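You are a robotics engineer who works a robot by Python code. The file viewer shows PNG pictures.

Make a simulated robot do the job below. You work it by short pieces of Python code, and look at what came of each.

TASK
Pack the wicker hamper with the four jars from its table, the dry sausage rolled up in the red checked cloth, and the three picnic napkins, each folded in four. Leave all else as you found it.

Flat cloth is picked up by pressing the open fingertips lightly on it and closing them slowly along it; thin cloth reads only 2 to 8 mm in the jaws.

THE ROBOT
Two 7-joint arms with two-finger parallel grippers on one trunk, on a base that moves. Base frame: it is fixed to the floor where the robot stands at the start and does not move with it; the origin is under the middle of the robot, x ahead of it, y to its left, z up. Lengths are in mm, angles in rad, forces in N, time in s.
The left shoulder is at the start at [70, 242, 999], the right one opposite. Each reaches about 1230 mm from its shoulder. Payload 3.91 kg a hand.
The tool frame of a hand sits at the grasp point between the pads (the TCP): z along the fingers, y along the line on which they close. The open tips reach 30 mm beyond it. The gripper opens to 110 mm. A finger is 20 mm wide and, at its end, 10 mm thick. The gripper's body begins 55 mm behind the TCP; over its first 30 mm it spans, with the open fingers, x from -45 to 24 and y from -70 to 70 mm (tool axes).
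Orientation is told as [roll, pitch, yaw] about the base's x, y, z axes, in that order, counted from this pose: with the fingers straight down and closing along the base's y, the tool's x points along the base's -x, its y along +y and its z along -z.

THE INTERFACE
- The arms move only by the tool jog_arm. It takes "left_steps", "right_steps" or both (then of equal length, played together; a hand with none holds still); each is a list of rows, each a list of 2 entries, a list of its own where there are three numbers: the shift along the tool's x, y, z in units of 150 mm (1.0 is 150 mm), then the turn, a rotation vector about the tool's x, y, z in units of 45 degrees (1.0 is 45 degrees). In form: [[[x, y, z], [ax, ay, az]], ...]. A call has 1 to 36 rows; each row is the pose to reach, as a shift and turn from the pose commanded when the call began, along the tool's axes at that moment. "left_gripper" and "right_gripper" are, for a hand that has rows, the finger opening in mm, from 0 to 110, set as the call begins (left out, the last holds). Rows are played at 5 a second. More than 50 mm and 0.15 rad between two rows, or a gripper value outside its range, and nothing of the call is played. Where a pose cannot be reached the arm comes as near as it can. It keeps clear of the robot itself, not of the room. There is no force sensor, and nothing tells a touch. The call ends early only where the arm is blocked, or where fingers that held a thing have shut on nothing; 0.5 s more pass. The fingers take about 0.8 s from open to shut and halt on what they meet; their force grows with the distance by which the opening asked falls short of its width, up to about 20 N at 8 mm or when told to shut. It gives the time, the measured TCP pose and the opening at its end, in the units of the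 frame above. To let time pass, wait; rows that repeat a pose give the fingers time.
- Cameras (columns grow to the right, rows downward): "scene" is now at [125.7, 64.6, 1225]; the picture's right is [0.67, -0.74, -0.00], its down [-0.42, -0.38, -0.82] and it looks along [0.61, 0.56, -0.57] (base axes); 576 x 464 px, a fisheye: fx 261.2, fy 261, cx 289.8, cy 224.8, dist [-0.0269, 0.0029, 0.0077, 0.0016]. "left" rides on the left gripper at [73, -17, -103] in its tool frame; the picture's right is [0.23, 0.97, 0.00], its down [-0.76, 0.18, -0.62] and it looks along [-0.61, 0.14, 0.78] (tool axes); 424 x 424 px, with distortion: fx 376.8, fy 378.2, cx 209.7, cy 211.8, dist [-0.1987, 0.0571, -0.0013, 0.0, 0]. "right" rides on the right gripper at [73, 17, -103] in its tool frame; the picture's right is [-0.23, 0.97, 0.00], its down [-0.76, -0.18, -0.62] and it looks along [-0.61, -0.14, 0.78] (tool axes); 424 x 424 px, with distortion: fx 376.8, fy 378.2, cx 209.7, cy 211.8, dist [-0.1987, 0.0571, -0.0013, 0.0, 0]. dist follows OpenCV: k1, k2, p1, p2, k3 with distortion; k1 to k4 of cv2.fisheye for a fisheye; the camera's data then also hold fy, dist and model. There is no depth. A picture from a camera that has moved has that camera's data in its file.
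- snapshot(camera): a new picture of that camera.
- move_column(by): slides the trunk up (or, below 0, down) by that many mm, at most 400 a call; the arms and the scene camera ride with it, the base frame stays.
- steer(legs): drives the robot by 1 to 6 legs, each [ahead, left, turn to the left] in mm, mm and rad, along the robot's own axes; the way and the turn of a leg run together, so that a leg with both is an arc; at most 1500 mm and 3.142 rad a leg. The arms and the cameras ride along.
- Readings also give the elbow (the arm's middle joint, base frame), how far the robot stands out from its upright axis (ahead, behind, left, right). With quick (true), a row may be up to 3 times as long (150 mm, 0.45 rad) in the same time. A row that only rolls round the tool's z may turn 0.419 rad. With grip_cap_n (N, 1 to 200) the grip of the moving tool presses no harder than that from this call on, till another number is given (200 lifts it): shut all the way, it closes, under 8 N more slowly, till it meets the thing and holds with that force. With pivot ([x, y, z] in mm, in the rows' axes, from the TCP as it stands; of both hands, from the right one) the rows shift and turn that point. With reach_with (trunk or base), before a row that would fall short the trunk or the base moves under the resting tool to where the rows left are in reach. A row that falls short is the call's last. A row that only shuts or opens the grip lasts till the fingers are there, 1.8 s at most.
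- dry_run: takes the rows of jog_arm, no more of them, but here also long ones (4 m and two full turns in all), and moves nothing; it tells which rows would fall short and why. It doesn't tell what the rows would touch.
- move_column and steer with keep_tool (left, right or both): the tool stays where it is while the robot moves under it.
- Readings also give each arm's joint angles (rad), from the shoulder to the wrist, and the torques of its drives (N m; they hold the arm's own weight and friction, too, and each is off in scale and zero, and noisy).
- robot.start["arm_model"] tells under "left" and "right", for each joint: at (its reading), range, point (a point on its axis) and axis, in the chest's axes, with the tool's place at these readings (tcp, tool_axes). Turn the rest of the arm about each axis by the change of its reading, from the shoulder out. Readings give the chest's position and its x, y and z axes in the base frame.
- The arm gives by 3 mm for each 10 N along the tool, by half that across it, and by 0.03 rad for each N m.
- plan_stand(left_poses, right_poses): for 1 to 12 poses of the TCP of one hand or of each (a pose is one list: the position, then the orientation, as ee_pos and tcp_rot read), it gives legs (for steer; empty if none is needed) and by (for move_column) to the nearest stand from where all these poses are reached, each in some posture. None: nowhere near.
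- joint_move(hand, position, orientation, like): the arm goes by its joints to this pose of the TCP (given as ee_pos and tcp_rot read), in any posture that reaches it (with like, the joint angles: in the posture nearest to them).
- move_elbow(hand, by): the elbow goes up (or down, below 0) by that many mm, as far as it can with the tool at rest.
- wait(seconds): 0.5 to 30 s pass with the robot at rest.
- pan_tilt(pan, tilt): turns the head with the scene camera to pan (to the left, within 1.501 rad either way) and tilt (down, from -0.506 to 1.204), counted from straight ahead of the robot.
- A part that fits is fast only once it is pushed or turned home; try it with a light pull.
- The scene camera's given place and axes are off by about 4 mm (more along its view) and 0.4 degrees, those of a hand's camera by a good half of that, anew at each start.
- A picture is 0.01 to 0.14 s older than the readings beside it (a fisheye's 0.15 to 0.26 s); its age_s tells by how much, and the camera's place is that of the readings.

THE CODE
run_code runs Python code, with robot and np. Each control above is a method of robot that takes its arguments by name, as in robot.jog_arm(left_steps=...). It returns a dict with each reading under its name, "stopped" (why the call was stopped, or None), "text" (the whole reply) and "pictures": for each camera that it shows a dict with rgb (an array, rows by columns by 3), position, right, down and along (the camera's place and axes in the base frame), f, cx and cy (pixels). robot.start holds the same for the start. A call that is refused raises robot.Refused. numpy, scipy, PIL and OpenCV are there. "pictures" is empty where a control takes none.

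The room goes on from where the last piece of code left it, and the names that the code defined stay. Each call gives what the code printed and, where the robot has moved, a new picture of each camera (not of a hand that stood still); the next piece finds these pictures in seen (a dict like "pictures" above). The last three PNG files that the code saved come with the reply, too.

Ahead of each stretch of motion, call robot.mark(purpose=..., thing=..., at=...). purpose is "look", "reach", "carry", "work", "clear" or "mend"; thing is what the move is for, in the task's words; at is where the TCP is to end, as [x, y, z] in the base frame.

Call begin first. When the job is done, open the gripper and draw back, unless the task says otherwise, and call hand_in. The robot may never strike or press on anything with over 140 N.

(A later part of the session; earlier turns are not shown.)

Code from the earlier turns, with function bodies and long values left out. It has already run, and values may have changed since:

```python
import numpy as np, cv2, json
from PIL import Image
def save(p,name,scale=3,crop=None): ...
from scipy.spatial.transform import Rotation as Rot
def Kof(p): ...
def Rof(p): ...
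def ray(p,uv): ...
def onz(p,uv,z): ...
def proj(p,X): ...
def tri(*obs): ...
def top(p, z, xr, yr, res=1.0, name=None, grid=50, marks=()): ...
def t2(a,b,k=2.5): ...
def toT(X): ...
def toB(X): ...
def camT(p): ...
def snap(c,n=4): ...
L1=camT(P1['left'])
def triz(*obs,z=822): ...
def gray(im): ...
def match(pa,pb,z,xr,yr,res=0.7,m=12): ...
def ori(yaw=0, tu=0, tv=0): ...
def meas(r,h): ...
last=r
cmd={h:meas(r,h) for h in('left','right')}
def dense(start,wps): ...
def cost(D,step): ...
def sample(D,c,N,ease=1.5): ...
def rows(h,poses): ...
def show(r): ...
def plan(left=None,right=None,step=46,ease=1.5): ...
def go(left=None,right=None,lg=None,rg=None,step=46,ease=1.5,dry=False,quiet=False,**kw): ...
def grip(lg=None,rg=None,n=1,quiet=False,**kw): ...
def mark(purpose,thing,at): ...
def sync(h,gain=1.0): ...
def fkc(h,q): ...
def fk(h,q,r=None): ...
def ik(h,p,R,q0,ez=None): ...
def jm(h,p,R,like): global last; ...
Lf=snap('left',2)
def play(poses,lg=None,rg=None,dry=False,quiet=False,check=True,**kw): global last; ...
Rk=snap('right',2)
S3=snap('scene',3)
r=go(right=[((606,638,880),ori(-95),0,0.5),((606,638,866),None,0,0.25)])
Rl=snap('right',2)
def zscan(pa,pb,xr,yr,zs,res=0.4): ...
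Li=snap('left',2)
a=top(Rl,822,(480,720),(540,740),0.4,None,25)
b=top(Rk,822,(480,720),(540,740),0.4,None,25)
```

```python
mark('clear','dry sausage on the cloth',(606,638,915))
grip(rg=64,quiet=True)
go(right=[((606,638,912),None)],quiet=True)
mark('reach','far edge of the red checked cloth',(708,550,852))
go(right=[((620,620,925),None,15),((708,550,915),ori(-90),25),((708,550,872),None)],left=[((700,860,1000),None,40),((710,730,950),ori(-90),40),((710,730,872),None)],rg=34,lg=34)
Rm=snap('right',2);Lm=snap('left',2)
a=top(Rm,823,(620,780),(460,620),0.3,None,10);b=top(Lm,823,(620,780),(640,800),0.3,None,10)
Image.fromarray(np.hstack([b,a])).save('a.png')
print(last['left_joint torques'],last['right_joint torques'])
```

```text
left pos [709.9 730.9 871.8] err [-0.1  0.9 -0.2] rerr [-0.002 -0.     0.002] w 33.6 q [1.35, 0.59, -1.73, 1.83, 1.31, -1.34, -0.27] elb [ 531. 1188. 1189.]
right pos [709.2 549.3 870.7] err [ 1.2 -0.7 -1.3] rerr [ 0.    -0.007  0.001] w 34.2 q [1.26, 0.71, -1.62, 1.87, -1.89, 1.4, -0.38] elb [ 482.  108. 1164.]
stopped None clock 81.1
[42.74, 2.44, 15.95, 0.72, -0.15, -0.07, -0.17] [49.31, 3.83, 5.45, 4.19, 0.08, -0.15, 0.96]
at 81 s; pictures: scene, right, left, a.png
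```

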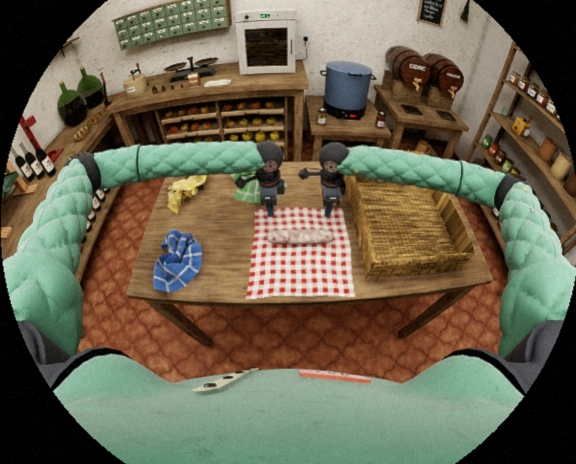

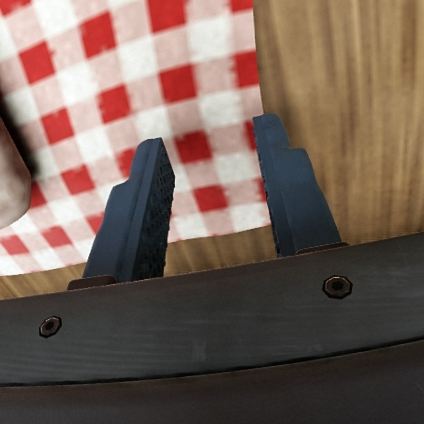

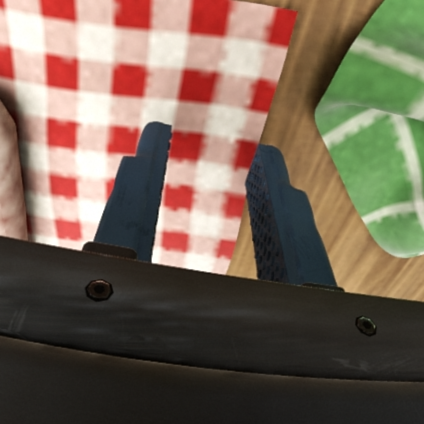

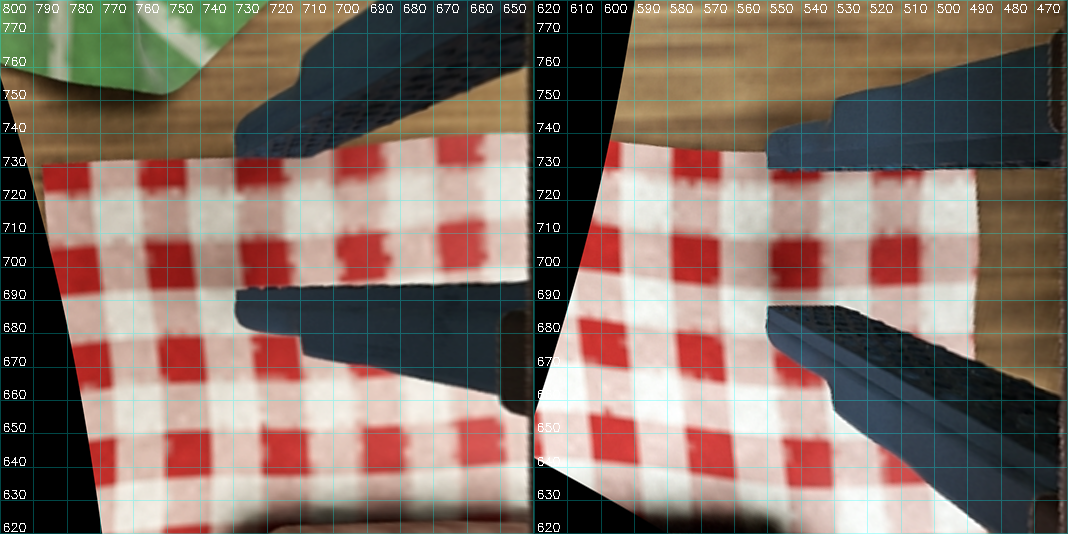

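```python
sync('right',0.8)
mark('work','far edge of the red checked cloth (pinch)',(707,550,852))
r=go(left=[((707,730,852),ori(-90))],right=[((707,550,852),ori(-90))],step=10)
print(last['left_joint torques'],last['right_joint torques'])
```

```text
left pos [707.  730.2 852. ] err [0.  0.2 0. ] rerr [0.    0.    0.002] w 33.6 q [1.33, 0.58, -1.74, 1.82, 1.28, -1.33, -0.27] elb [ 530. 1186. 1178.]
right pos [708.  550.4 852.1] err [1.  0.4 0.1] rerr [-0.     0.003  0.001] w 34.2 q [1.24, 0.7, -1.63, 1.86, -1.9, 1.38, -0.38] elb [ 481.  112. 1155.]
stopped None clock 82.4
[42.96, 2.29, 15.31, 0.61, -0.27, 0.01, -0.2] [49.6, 3.81, 5.4, 5.2, 0.1, -0.15, 0.9]
at 82 s; pictures: scene, right, left
```

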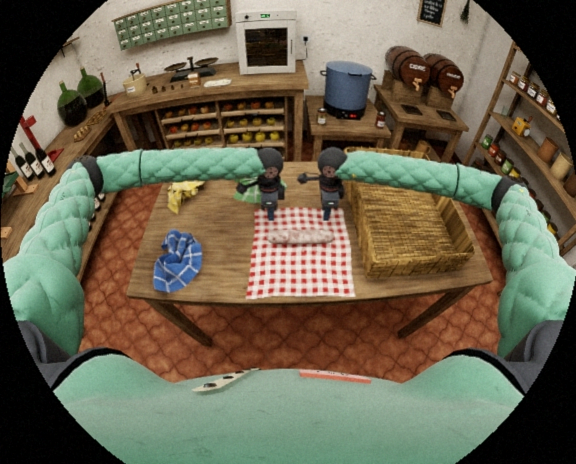

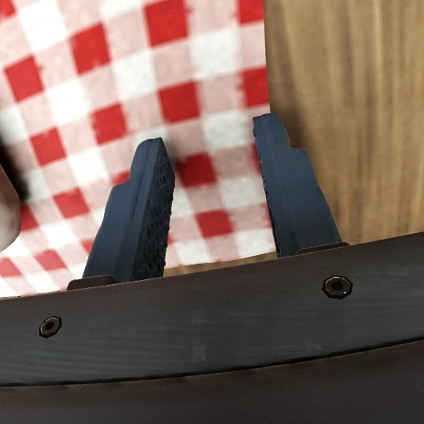

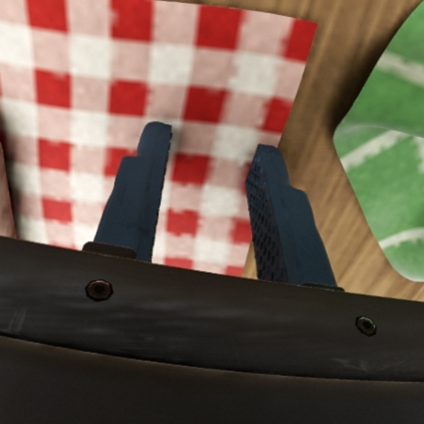

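```python
def mv(**kw):
    # one-row move of named hands to positions
    return play({h:[(np.array(p,float),cmd[h][1])] for h,p in kw.items()})
r=mv(left=(707,730,849),right=(707,550,849))
print(last['left_joint torques'],last['right_joint torques'])
```

```text
left pos [706.8 730.6 851.5] err [-0.2  0.6  2.5] rerr [-0.002 -0.002  0.002] w 33.6 q [1.33, 0.58, -1.74, 1.82, 1.28, -1.33, -0.27] elb [ 530. 1186. 1177.]
right pos [707.9 550.1 851.2] err [0.9 0.1 2.2] rerr [0.002 0.002 0.001] w 34.2 q [1.24, 0.7, -1.63, 1.85, -1.9, 1.38, -0.39] elb [ 481.  112. 1154.]
stopped None clock 82.8
[39.17, 2.09, 12.7, -0.35, -0.13, -0.27, -0.17] [45.26, 3.86, 3.66, 3.23, 0.14, -0.07, 0.88]
at 83 s; pictures: scene
```

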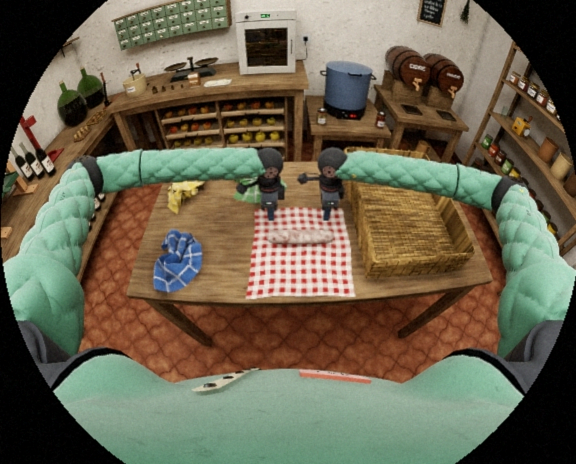

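```python
def line(h,p,n,R=None):
    p0,Ra_=cmd[h]; R=Ra_ if R is None else R; rv=Rot.from_matrix(Ra_.T@R).as_rotvec()
    return [(p0+(np.array(p,float)-p0)*k/n,Ra_@Rot.from_rotvec(rv*k/n).as_matrix()) for k in range(1,n+1)]
r=play({'left':line('left',(697,730,849.6),4),'right':line('right',(697,550,849.6),4)},lg=0,rg=0,grip_cap_n=7)
Rn=snap('right',2);Ln=snap('left',2)
Image.fromarray(cv2.resize(np.hstack([Ln['rgb'][:300],Rn['rgb'][:300]]),None,fx=2,fy=2,interpolation=cv2.INTER_CUBIC)).save('a.png')
```

```text
left pos [697.3 730.6 851.5] err [0.3 0.6 1.9] rerr [-0.003 -0.002 -0.001] w 17.0 q [1.32, 0.59, -1.74, 1.84, 1.27, -1.33, -0.26] elb [ 528. 1189. 1176.]
right pos [698.  549.8 851.3] err [ 1.  -0.2  1.7] rerr [ 0.002 -0.003 -0.001] w 17.4 q [1.24, 0.72, -1.63, 1.88, -1.92, 1.38, -0.37] elb [ 478.  108. 1153.]
stopped None clock 84.2
at 84 s; pictures: scene, right, left, a.png
```

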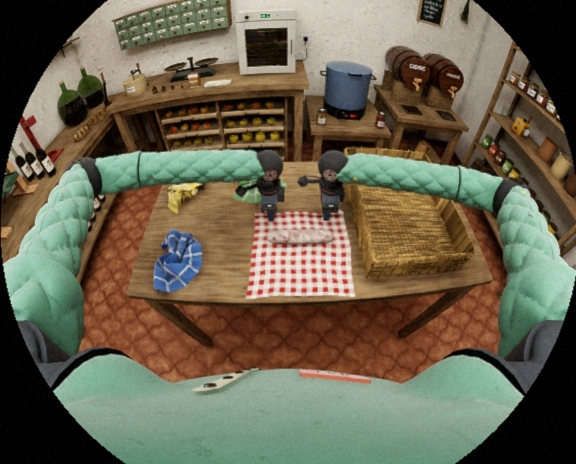

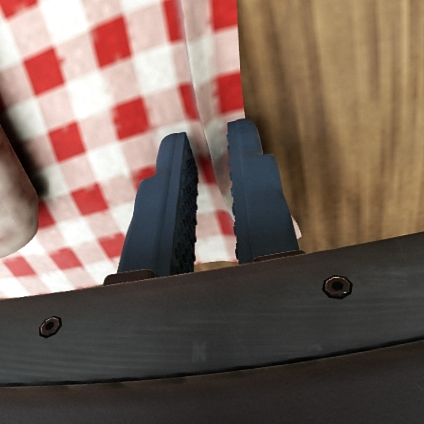

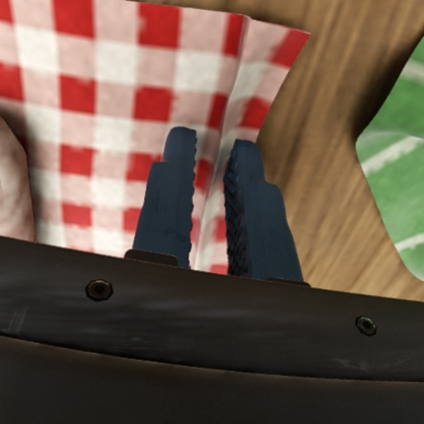

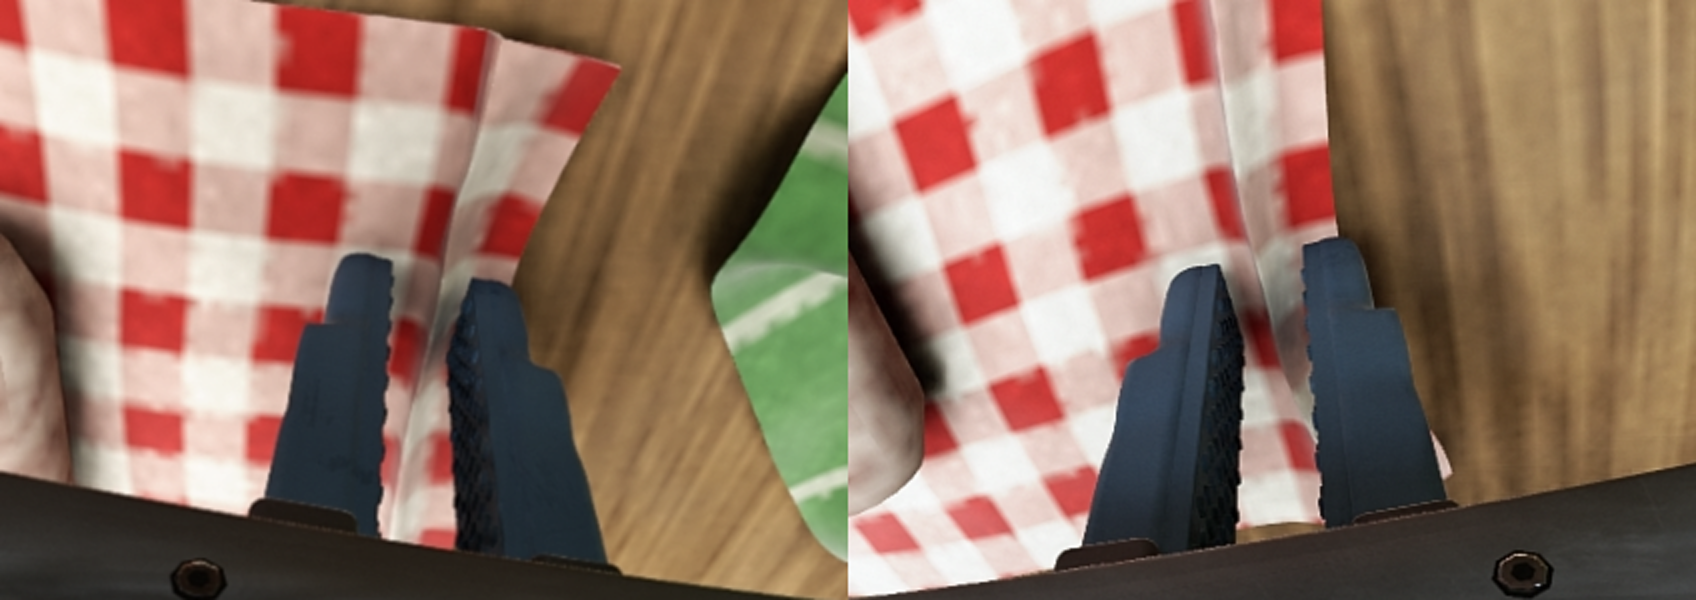

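```python
r=grip(lg=0,rg=0,grip_cap_n=200)
Rn=snap('right',2);Ln=snap('left',2)
def both(name='a.png'):
    L,R=snap('left',2),snap('right',2)
    Image.fromarray(cv2.resize(np.hstack([L['rgb'][:300],R['rgb'][:300]]),None,fx=2,fy=2,interpolation=cv2.INTER_CUBIC)).save(name); return L,R
Ln,Rn=both()
a=top(Rn,821,(620,780),(460,620),0.3,None,10);b=top(Ln,821,(620,780),(640,800),0.3,None,10)
Image.fromarray(np.hstack([b,a])).save('b.png')
```

```text
left pos [697.  730.1 851.5] err [0.  0.1 1.9] rerr [ 0.002 -0.004 -0.005] w 2.1 q [1.32, 0.59, -1.74, 1.84, 1.27, -1.33, -0.26] elb [ 528. 1188. 1176.]
right pos [698.1 550.  851.3] err [1.1 0.  1.7] rerr [-0.004 -0.002 -0.001] w 2.9 q [1.24, 0.71, -1.64, 1.88, -1.91, 1.38, -0.37] elb [ 479.  108. 1153.]
stopped None clock 85.0
at 85 s; pictures: scene, right, left, a.png, b.png
```

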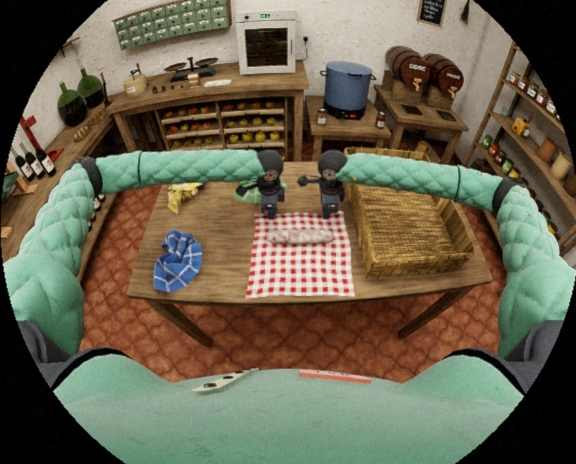

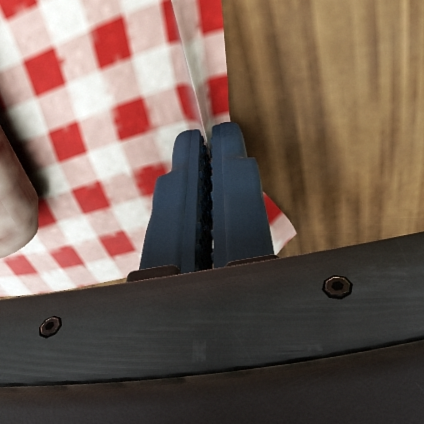

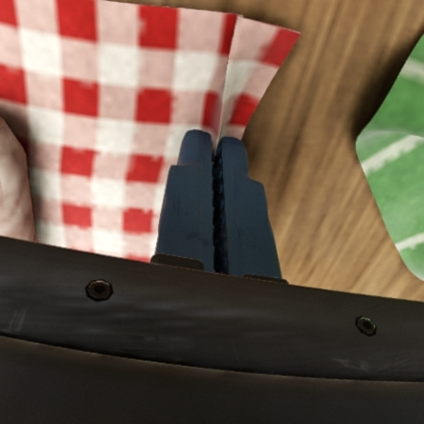

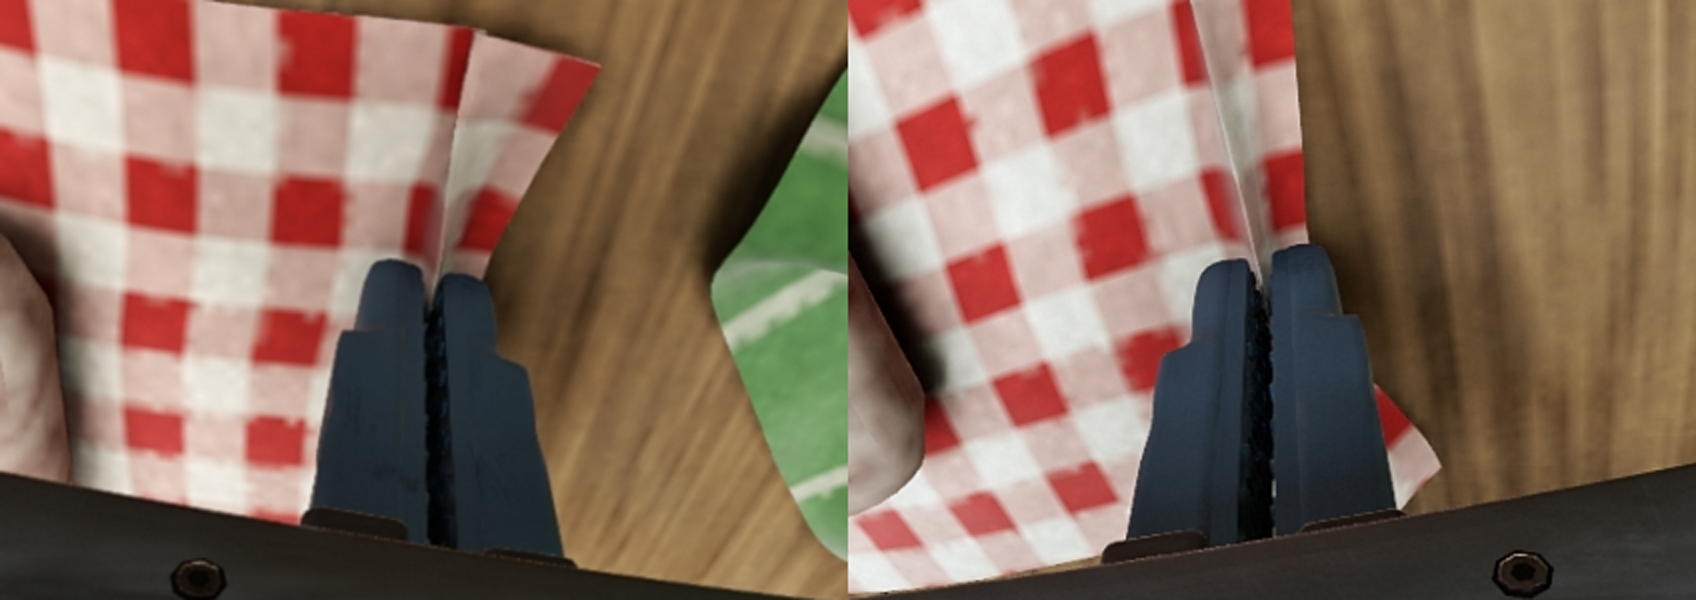

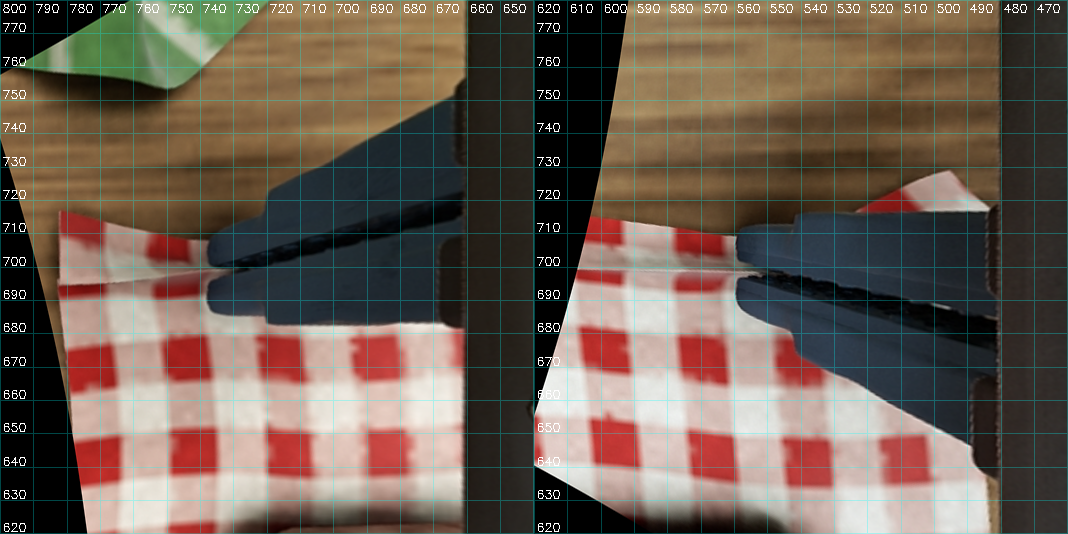

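```python
def tipw(p,R,b=0,sp=1): return (np.array(p,float)-30*R[:,2],R,b,sp)
def tip(h): return cmd[h][0]+30*cmd[h][1][:,2]
mark('work','red checked cloth (far flap over the sausage)',(551,550,887))
path=[(690,850,0),(671,879,5),(631,896,20),(600,887,35),(583,875,42),(572,866,45)]
def flap(v): return [tipw((u,v,z),ori(-90,t),15 if i<len(path)-1 else 0) for i,(u,z,t) in enumerate(path)]
go(left=flap(730),right=flap(550),step=24)
Lo,Ro=both()
save(snap('scene',3),'b.png',6,(220,150,390,310))
```

```text
left pos [551.2 731.2 887.1] err [ 0.4  1.2 -0.1] rerr [-0.002  0.001 -0.003] w 2.3 q [1.27, 0.62, -1.96, 2.35, 0.22, -1.61, 0.34] elb [ 508. 1206. 1148.]
right pos [551.5 550.9 887.2] err [ 0.7  0.9 -0. ] rerr [-0.003  0.005  0.001] w 2.3 q [1.78, 0.43, -2.56, 2.4, -2.87, 1.38, 0.85] elb [ 565.  225. 1373.]
stopped None clock 88.8
at 89 s; pictures: scene, right, left, a.png, b.png
```

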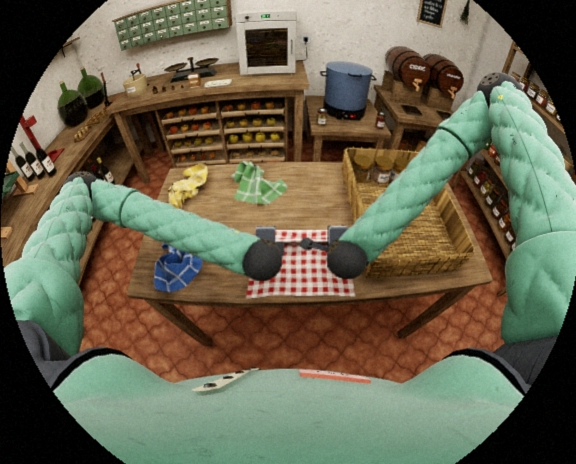

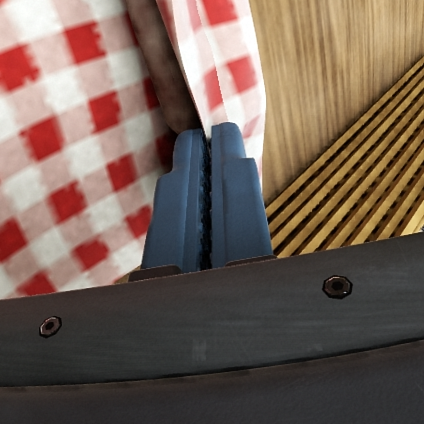

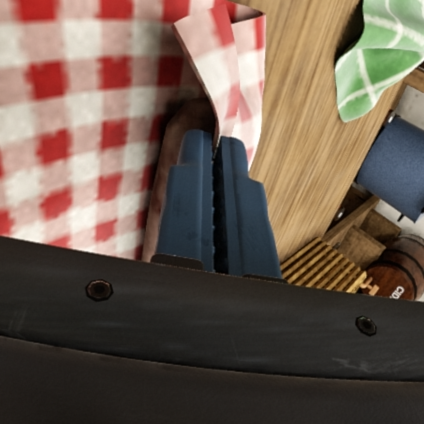

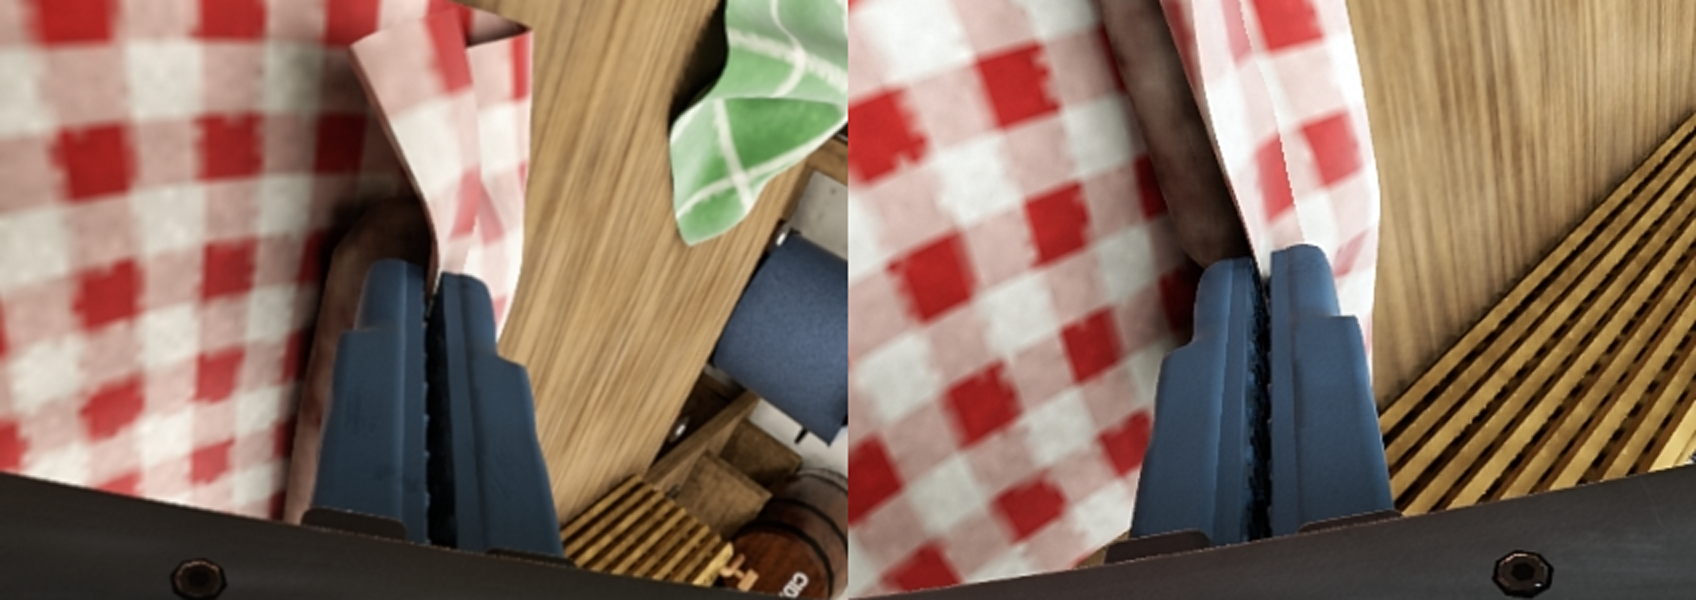

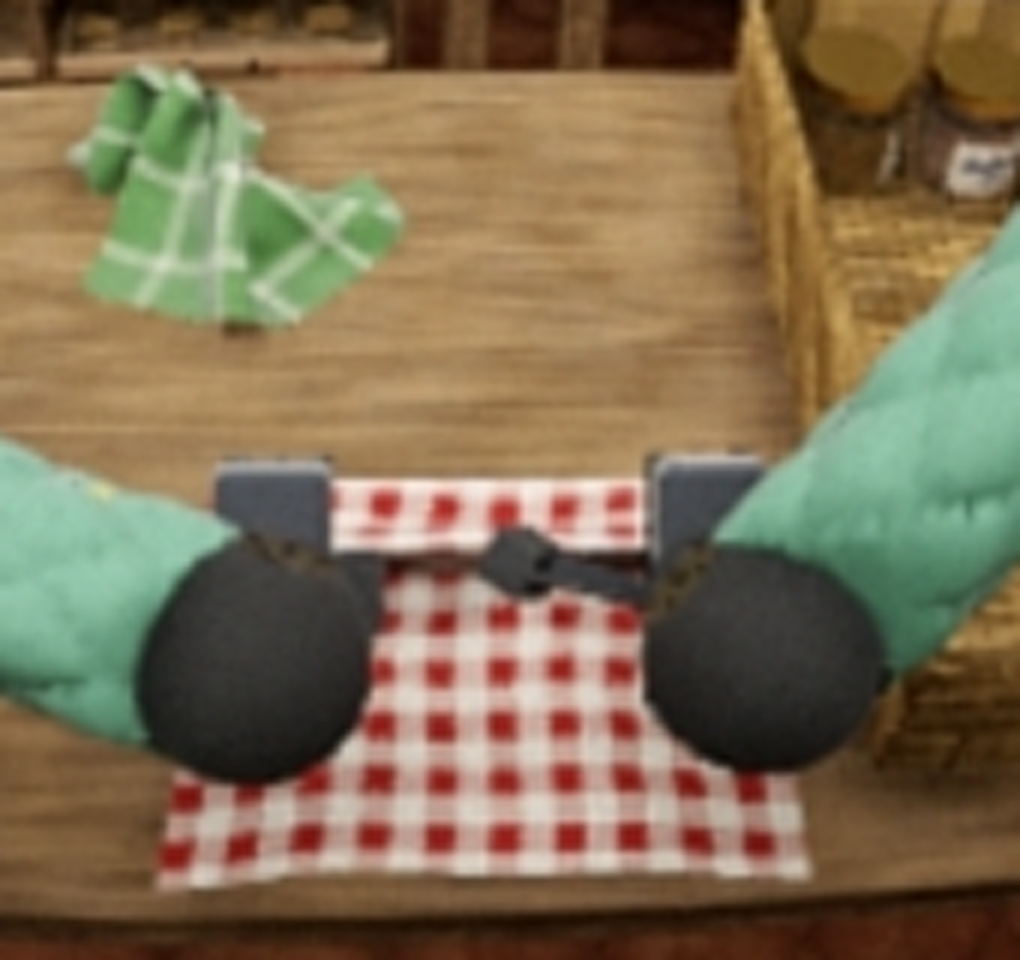

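```python
def cyl_u(p,uv,zc,r,side):
    # axis along v; side=+1: the centre lies at greater u than the tangent ray
    d=ray(p,uv); o=p['position']; out=[]
    for x in d:
        a=np.array([x[0],x[2]]); a/=np.linalg.norm(a)
        u=o[0]+(zc-o[2])*a[0]/a[1]+side*r/abs(a[1]); t=(zc-o[2])/x[2]
        out.append((round(u,1),round(o[1]+t*x[1])))
    return out
print(cyl_u(Ro,[(130,5),(150,60),(172,120)],845,23.3,1))
print(cyl_u(Lo,[(160,140),(150,200),(143,250)],845,23.3,1))
S4=snap('scene',3)
top(S4,822,(380,780),(450,850),0.5,'a.png',25)
```

```text
[(np.float64(599.0), 608), (np.float64(600.3), 586), (np.float64(601.9), 559)]
[(np.float64(595.8), 726), (np.float64(596.0), 694), (np.float64(596.9), 660)]
at 89 s; pictures: a.png
```

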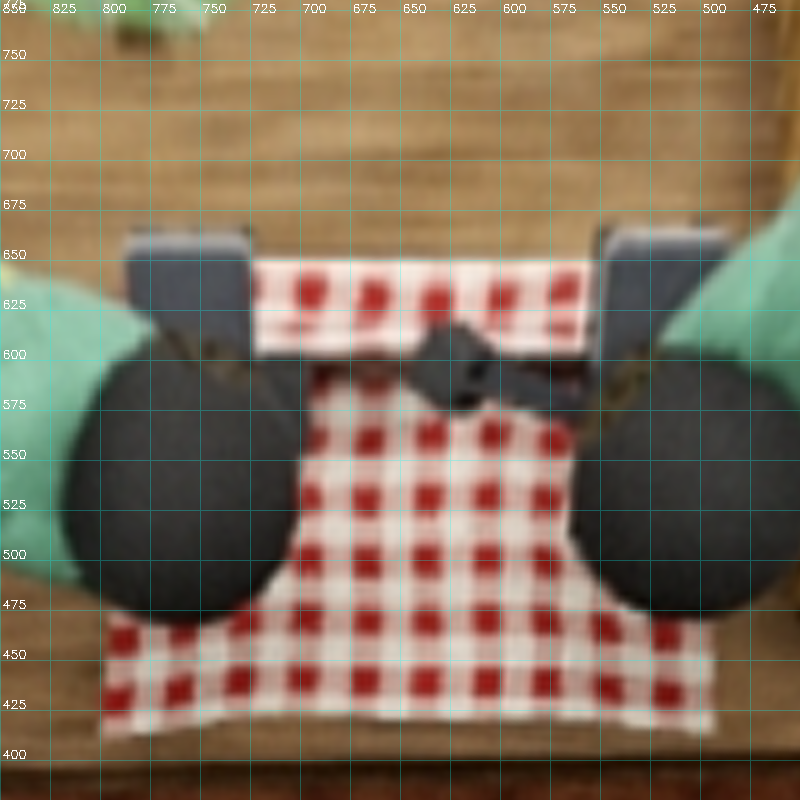

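```python
mark('clear','far flap of the red checked cloth',(530,550,875))
play({h:[cmd[h]]*2 for h in cmd},lg=22,rg=22,quiet=True)
def w(v): return [tipw((556,v,853),ori(-90,45),10,0.4),tipw((535,v,850),ori(-90,42),15,0.5),tipw((490,v,858),ori(-90,15),20),tipw((447,v,848),ori(-90,0))]
mark('reach','near edge of the red checked cloth',(447,550,852))
go(left=w(730),right=w(550),step=35)
Lp,Rp=both()
a=top(Rp,821.4,(380,540),(460,620),0.3,None,10);b=top(Lp,821.4,(380,540),(640,800),0.3,None,10)
Image.fromarray(np.hstack([b,a])).save('b.png')
S5=snap('scene',3);save(S5,'c.png',6,(220,150,390,310))
```

```text
left pos [446.9 730.6 877.4] err [-0.1  0.6 -0.6] rerr [ 0.002 -0.002 -0.001] w 22.3 q [1.24, 0.66, -1.81, 2.35, 1.06, -1.46, 0.18] elb [ 496. 1222. 1147.]
right pos [447.4 549.6 877.9] err [ 0.4 -0.4 -0.1] rerr [-0.002 -0.     0.001] w 22.3 q [1.6, 0.71, -2.21, 2.4, -2.05, 1.15, 0.22] elb [ 500.  104. 1292.]
stopped None clock 93.6
at 94 s; pictures: scene, right, left, a.png, b.png, c.png
```

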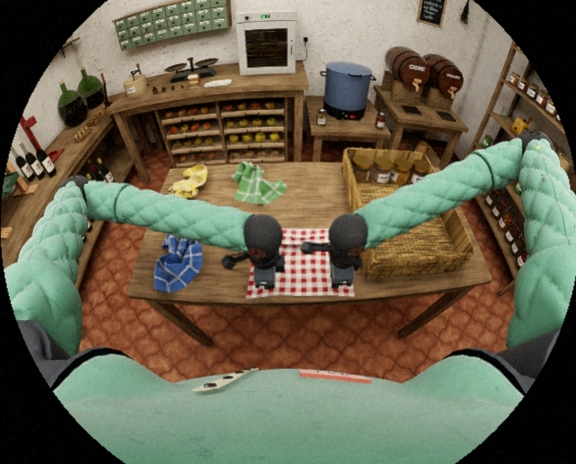

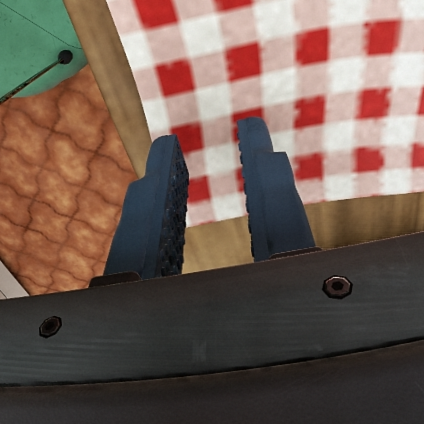

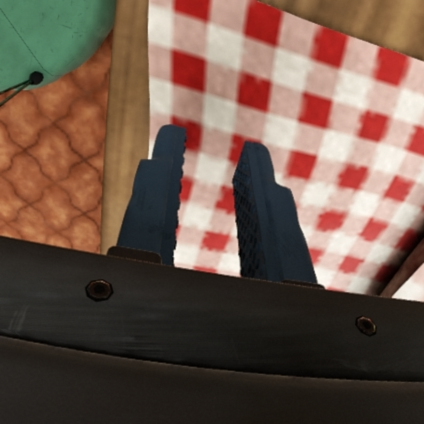

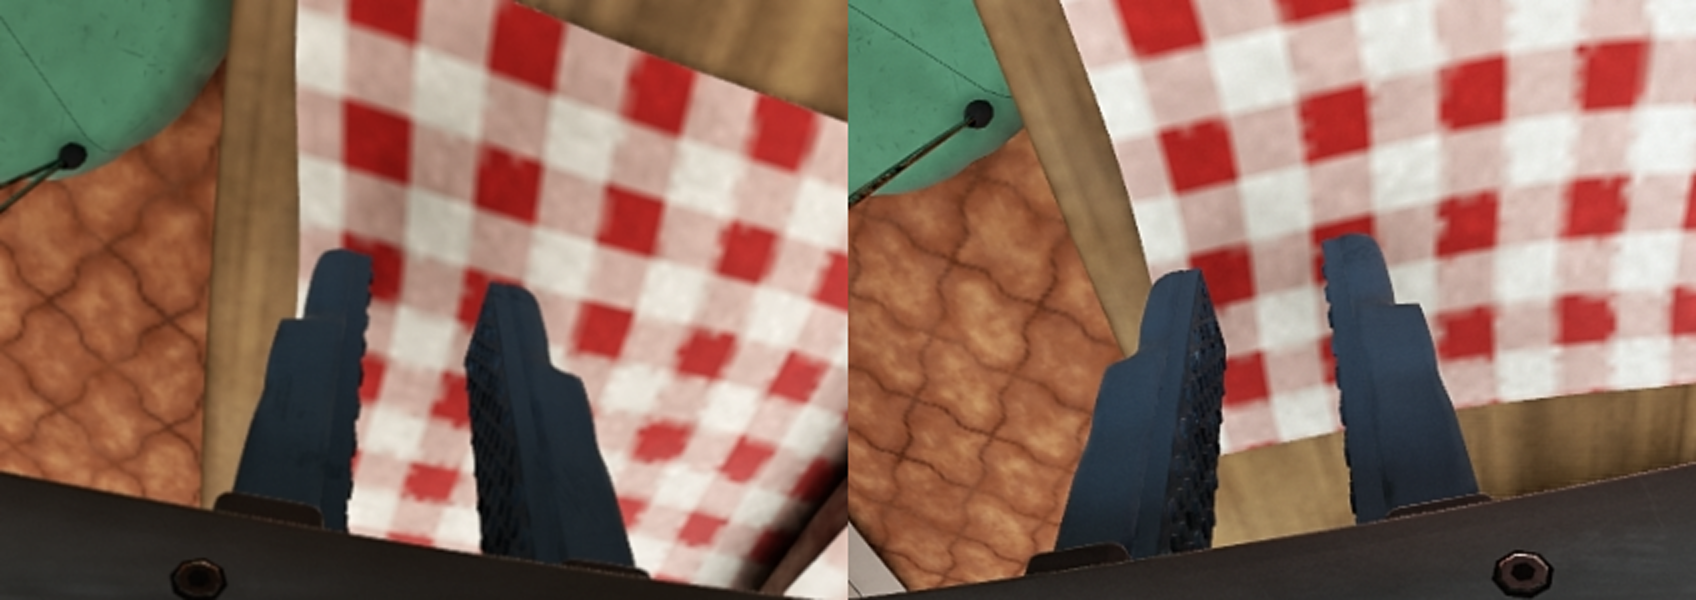

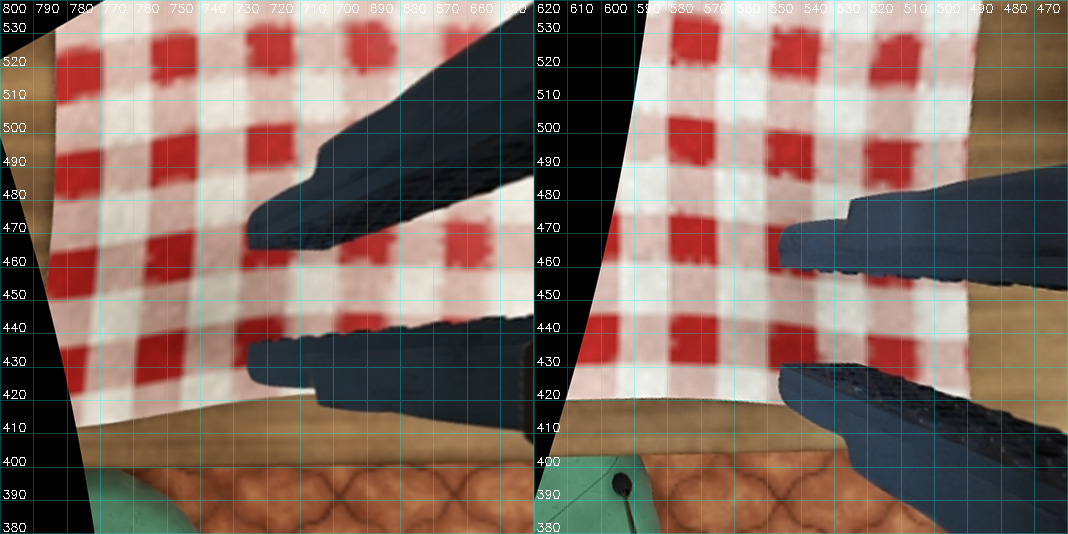

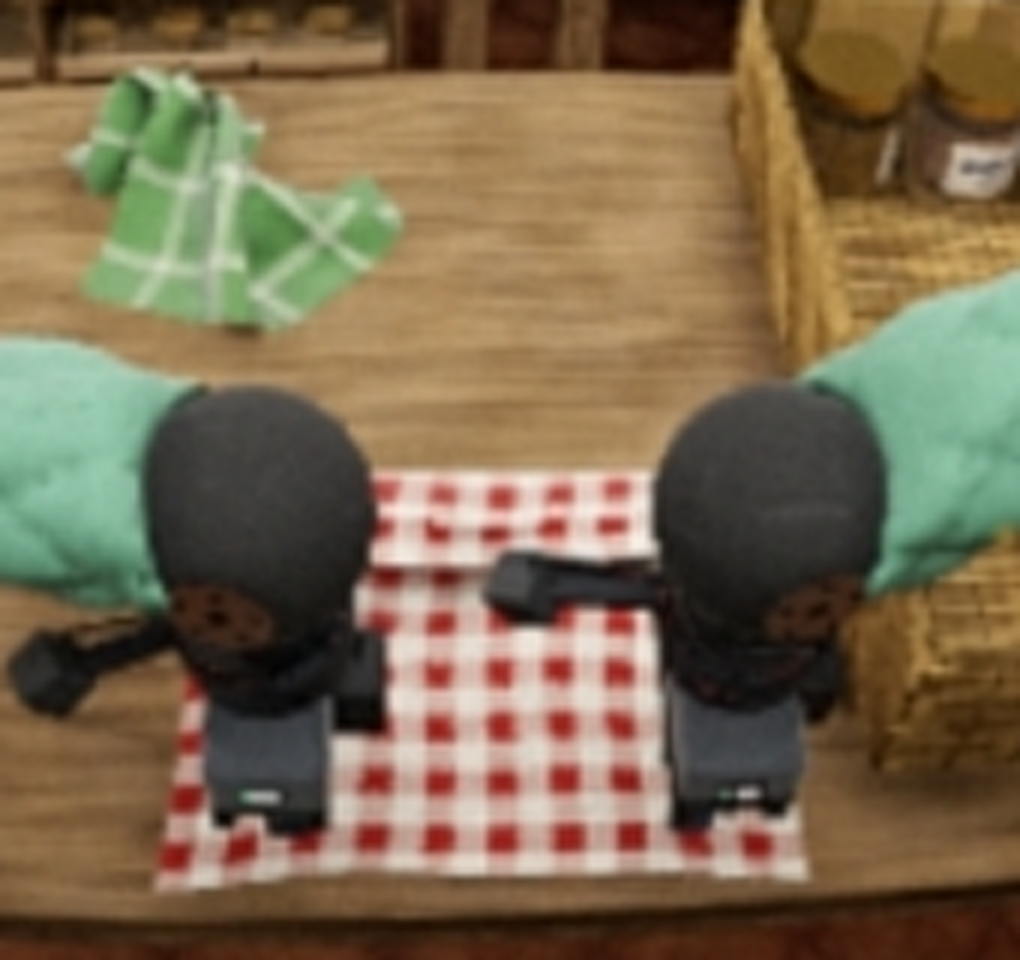

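```python
S5=snap('scene',16)
a=top(S5,868,(520,660),(560,720),0.2,None,20)
b=cv2.resize(Lp['rgb'][200:320,320:424],None,fx=5.83,fy=5.83,interpolation=cv2.INTER_CUBIC)
Image.fromarray(np.hstack([a[:699],b[:699]])).save('a.png')
print(cyl_u(Lp,[(385,293),(420,252)],845,23.3,1))
print(ray(Lp,[(396,297),(422,271)]),Lp['position'])
```

```text
[(np.float64(602.8), 662), (np.float64(605.1), 697)]
[[ 0.60342665 -0.58107921 -0.54609819]
 [ 0.64509392 -0.50702639 -0.57164506]] [430.16594453 803.05417013 979.5       ]
at 94 s; pictures: a.png
```

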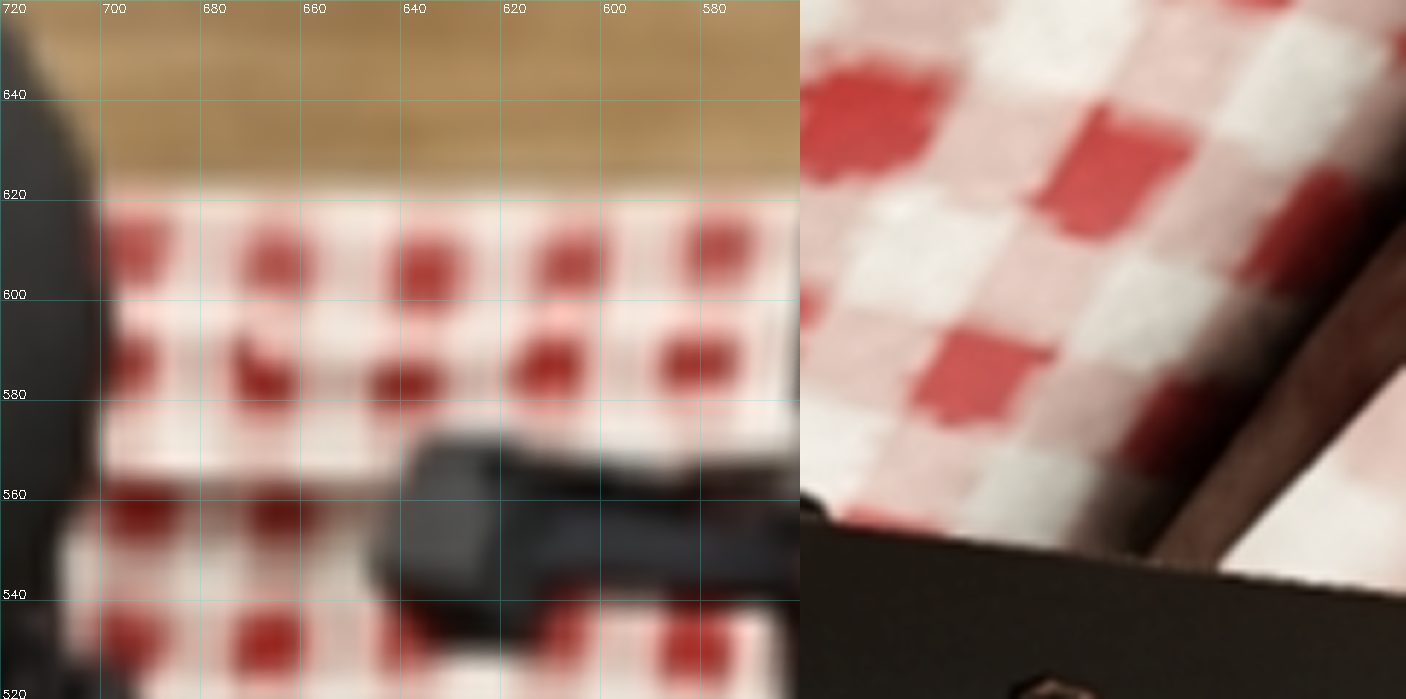

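```python
mark('work','near edge of the red checked cloth (pinch)',(455,550,851))
go(left=[((445.5,730,858),None,0,0.6),((445.5,730,849.4),None,0,0.25)],right=[((444,550,858),None,0,0.6),((444,550,849.4),None,0,0.25)],lg=34,rg=34)
r=play({'left':line('left',(455.5,730,849.6),4),'right':line('right',(454,550,849.6),4)},lg=0,rg=0,grip_cap_n=7,quiet=True)
r=grip(lg=0,rg=0,grip_cap_n=200)
Lq,Rq=both()
```

```text
left pos [445.3 729.8 851.5] err [-0.2 -0.2  2.1] rerr [ 0.003 -0.    -0.001] w 34.2 q [1.21, 0.65, -1.83, 2.33, 1.02, -1.44, 0.18] elb [ 493. 1220. 1131.]
right pos [444.  549.5 851.2] err [ 0.  -0.5  1.8] rerr [-0.002  0.002  0.001] w 34.2 q [1.54, 0.71, -2.2, 2.38, -2.09, 1.16, 0.21] elb [ 498.  104. 1263.]
stopped None clock 94.7
left pos [455.5 730.1 851.6] err [-0.   0.1  2. ] rerr [-0.002  0.005 -0.005] w 2.3 q [1.22, 0.66, -1.82, 2.31, 1.04, -1.43, 0.15] elb [ 492. 1222. 1133.]
right pos [453.9 549.1 851.2] err [-0.1 -0.9  1.6] rerr [0.002 0.003 0.001] w 2.3 q [1.54, 0.72, -2.19, 2.36, -2.08, 1.15, 0.19] elb [ 497.  102. 1264.]
stopped None clock 97.3
at 97 s; pictures: scene, right, left, a.png
```

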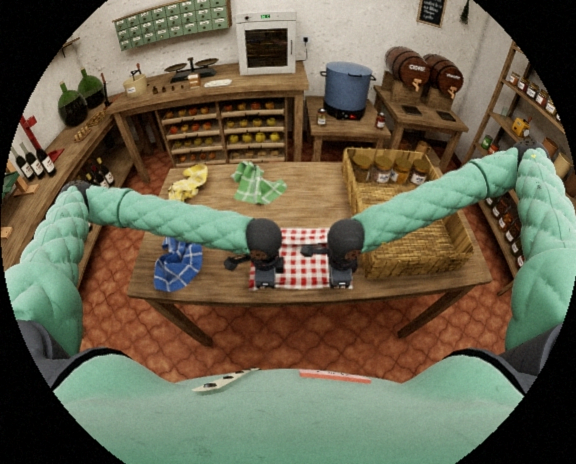

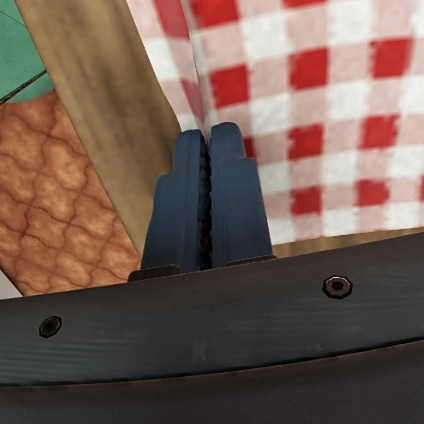

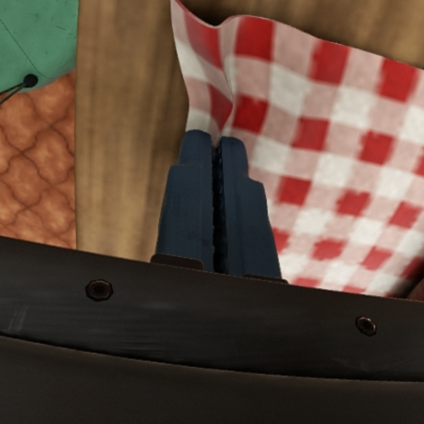

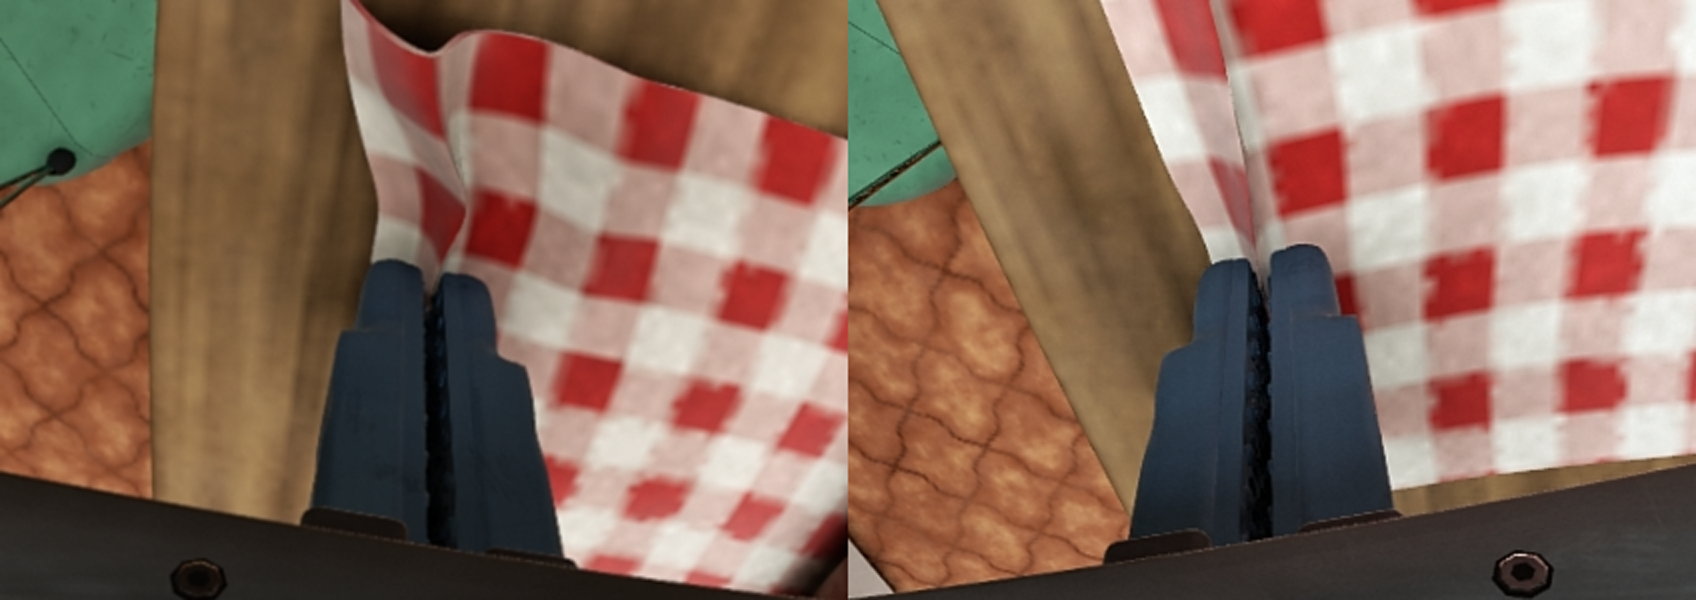

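```python
mark('work','red checked cloth (wind the long part round the sausage)',(668,550,864))
path=[(459,845,0),(475,888,0),(521,934,-5),(576,949,-10),(624,937,-17),(655,907,-24),(665,873,-30),(658,847,-35),(652,838,-35)]
go(left=flap(730),right=flap(550),step=32)
Lr,Rr_=both()
S6=snap('scene',4);save(S6,'b.png',6,(220,150,390,310))
```

```text
left pos [669.3 730.  862.2] err [ 0.1 -0.  -0.4] rerr [ 0.002 -0.004  0.001] w 2.3 q [1.26, 0.52, -1.65, 1.63, 1.82, -1.62, -0.47] elb [ 535. 1158. 1145.]
right pos [669.6 549.9 862.6] err [ 0.4 -0.1  0. ] rerr [-0.002 -0.002  0.001] w 2.3 q [1.52, 0.57, -2.03, 1.66, -1.13, 1.41, -0.62] elb [ 541.  169. 1259.]
stopped None clock 101.0
at 101 s; pictures: scene, right, left, a.png, b.png
```

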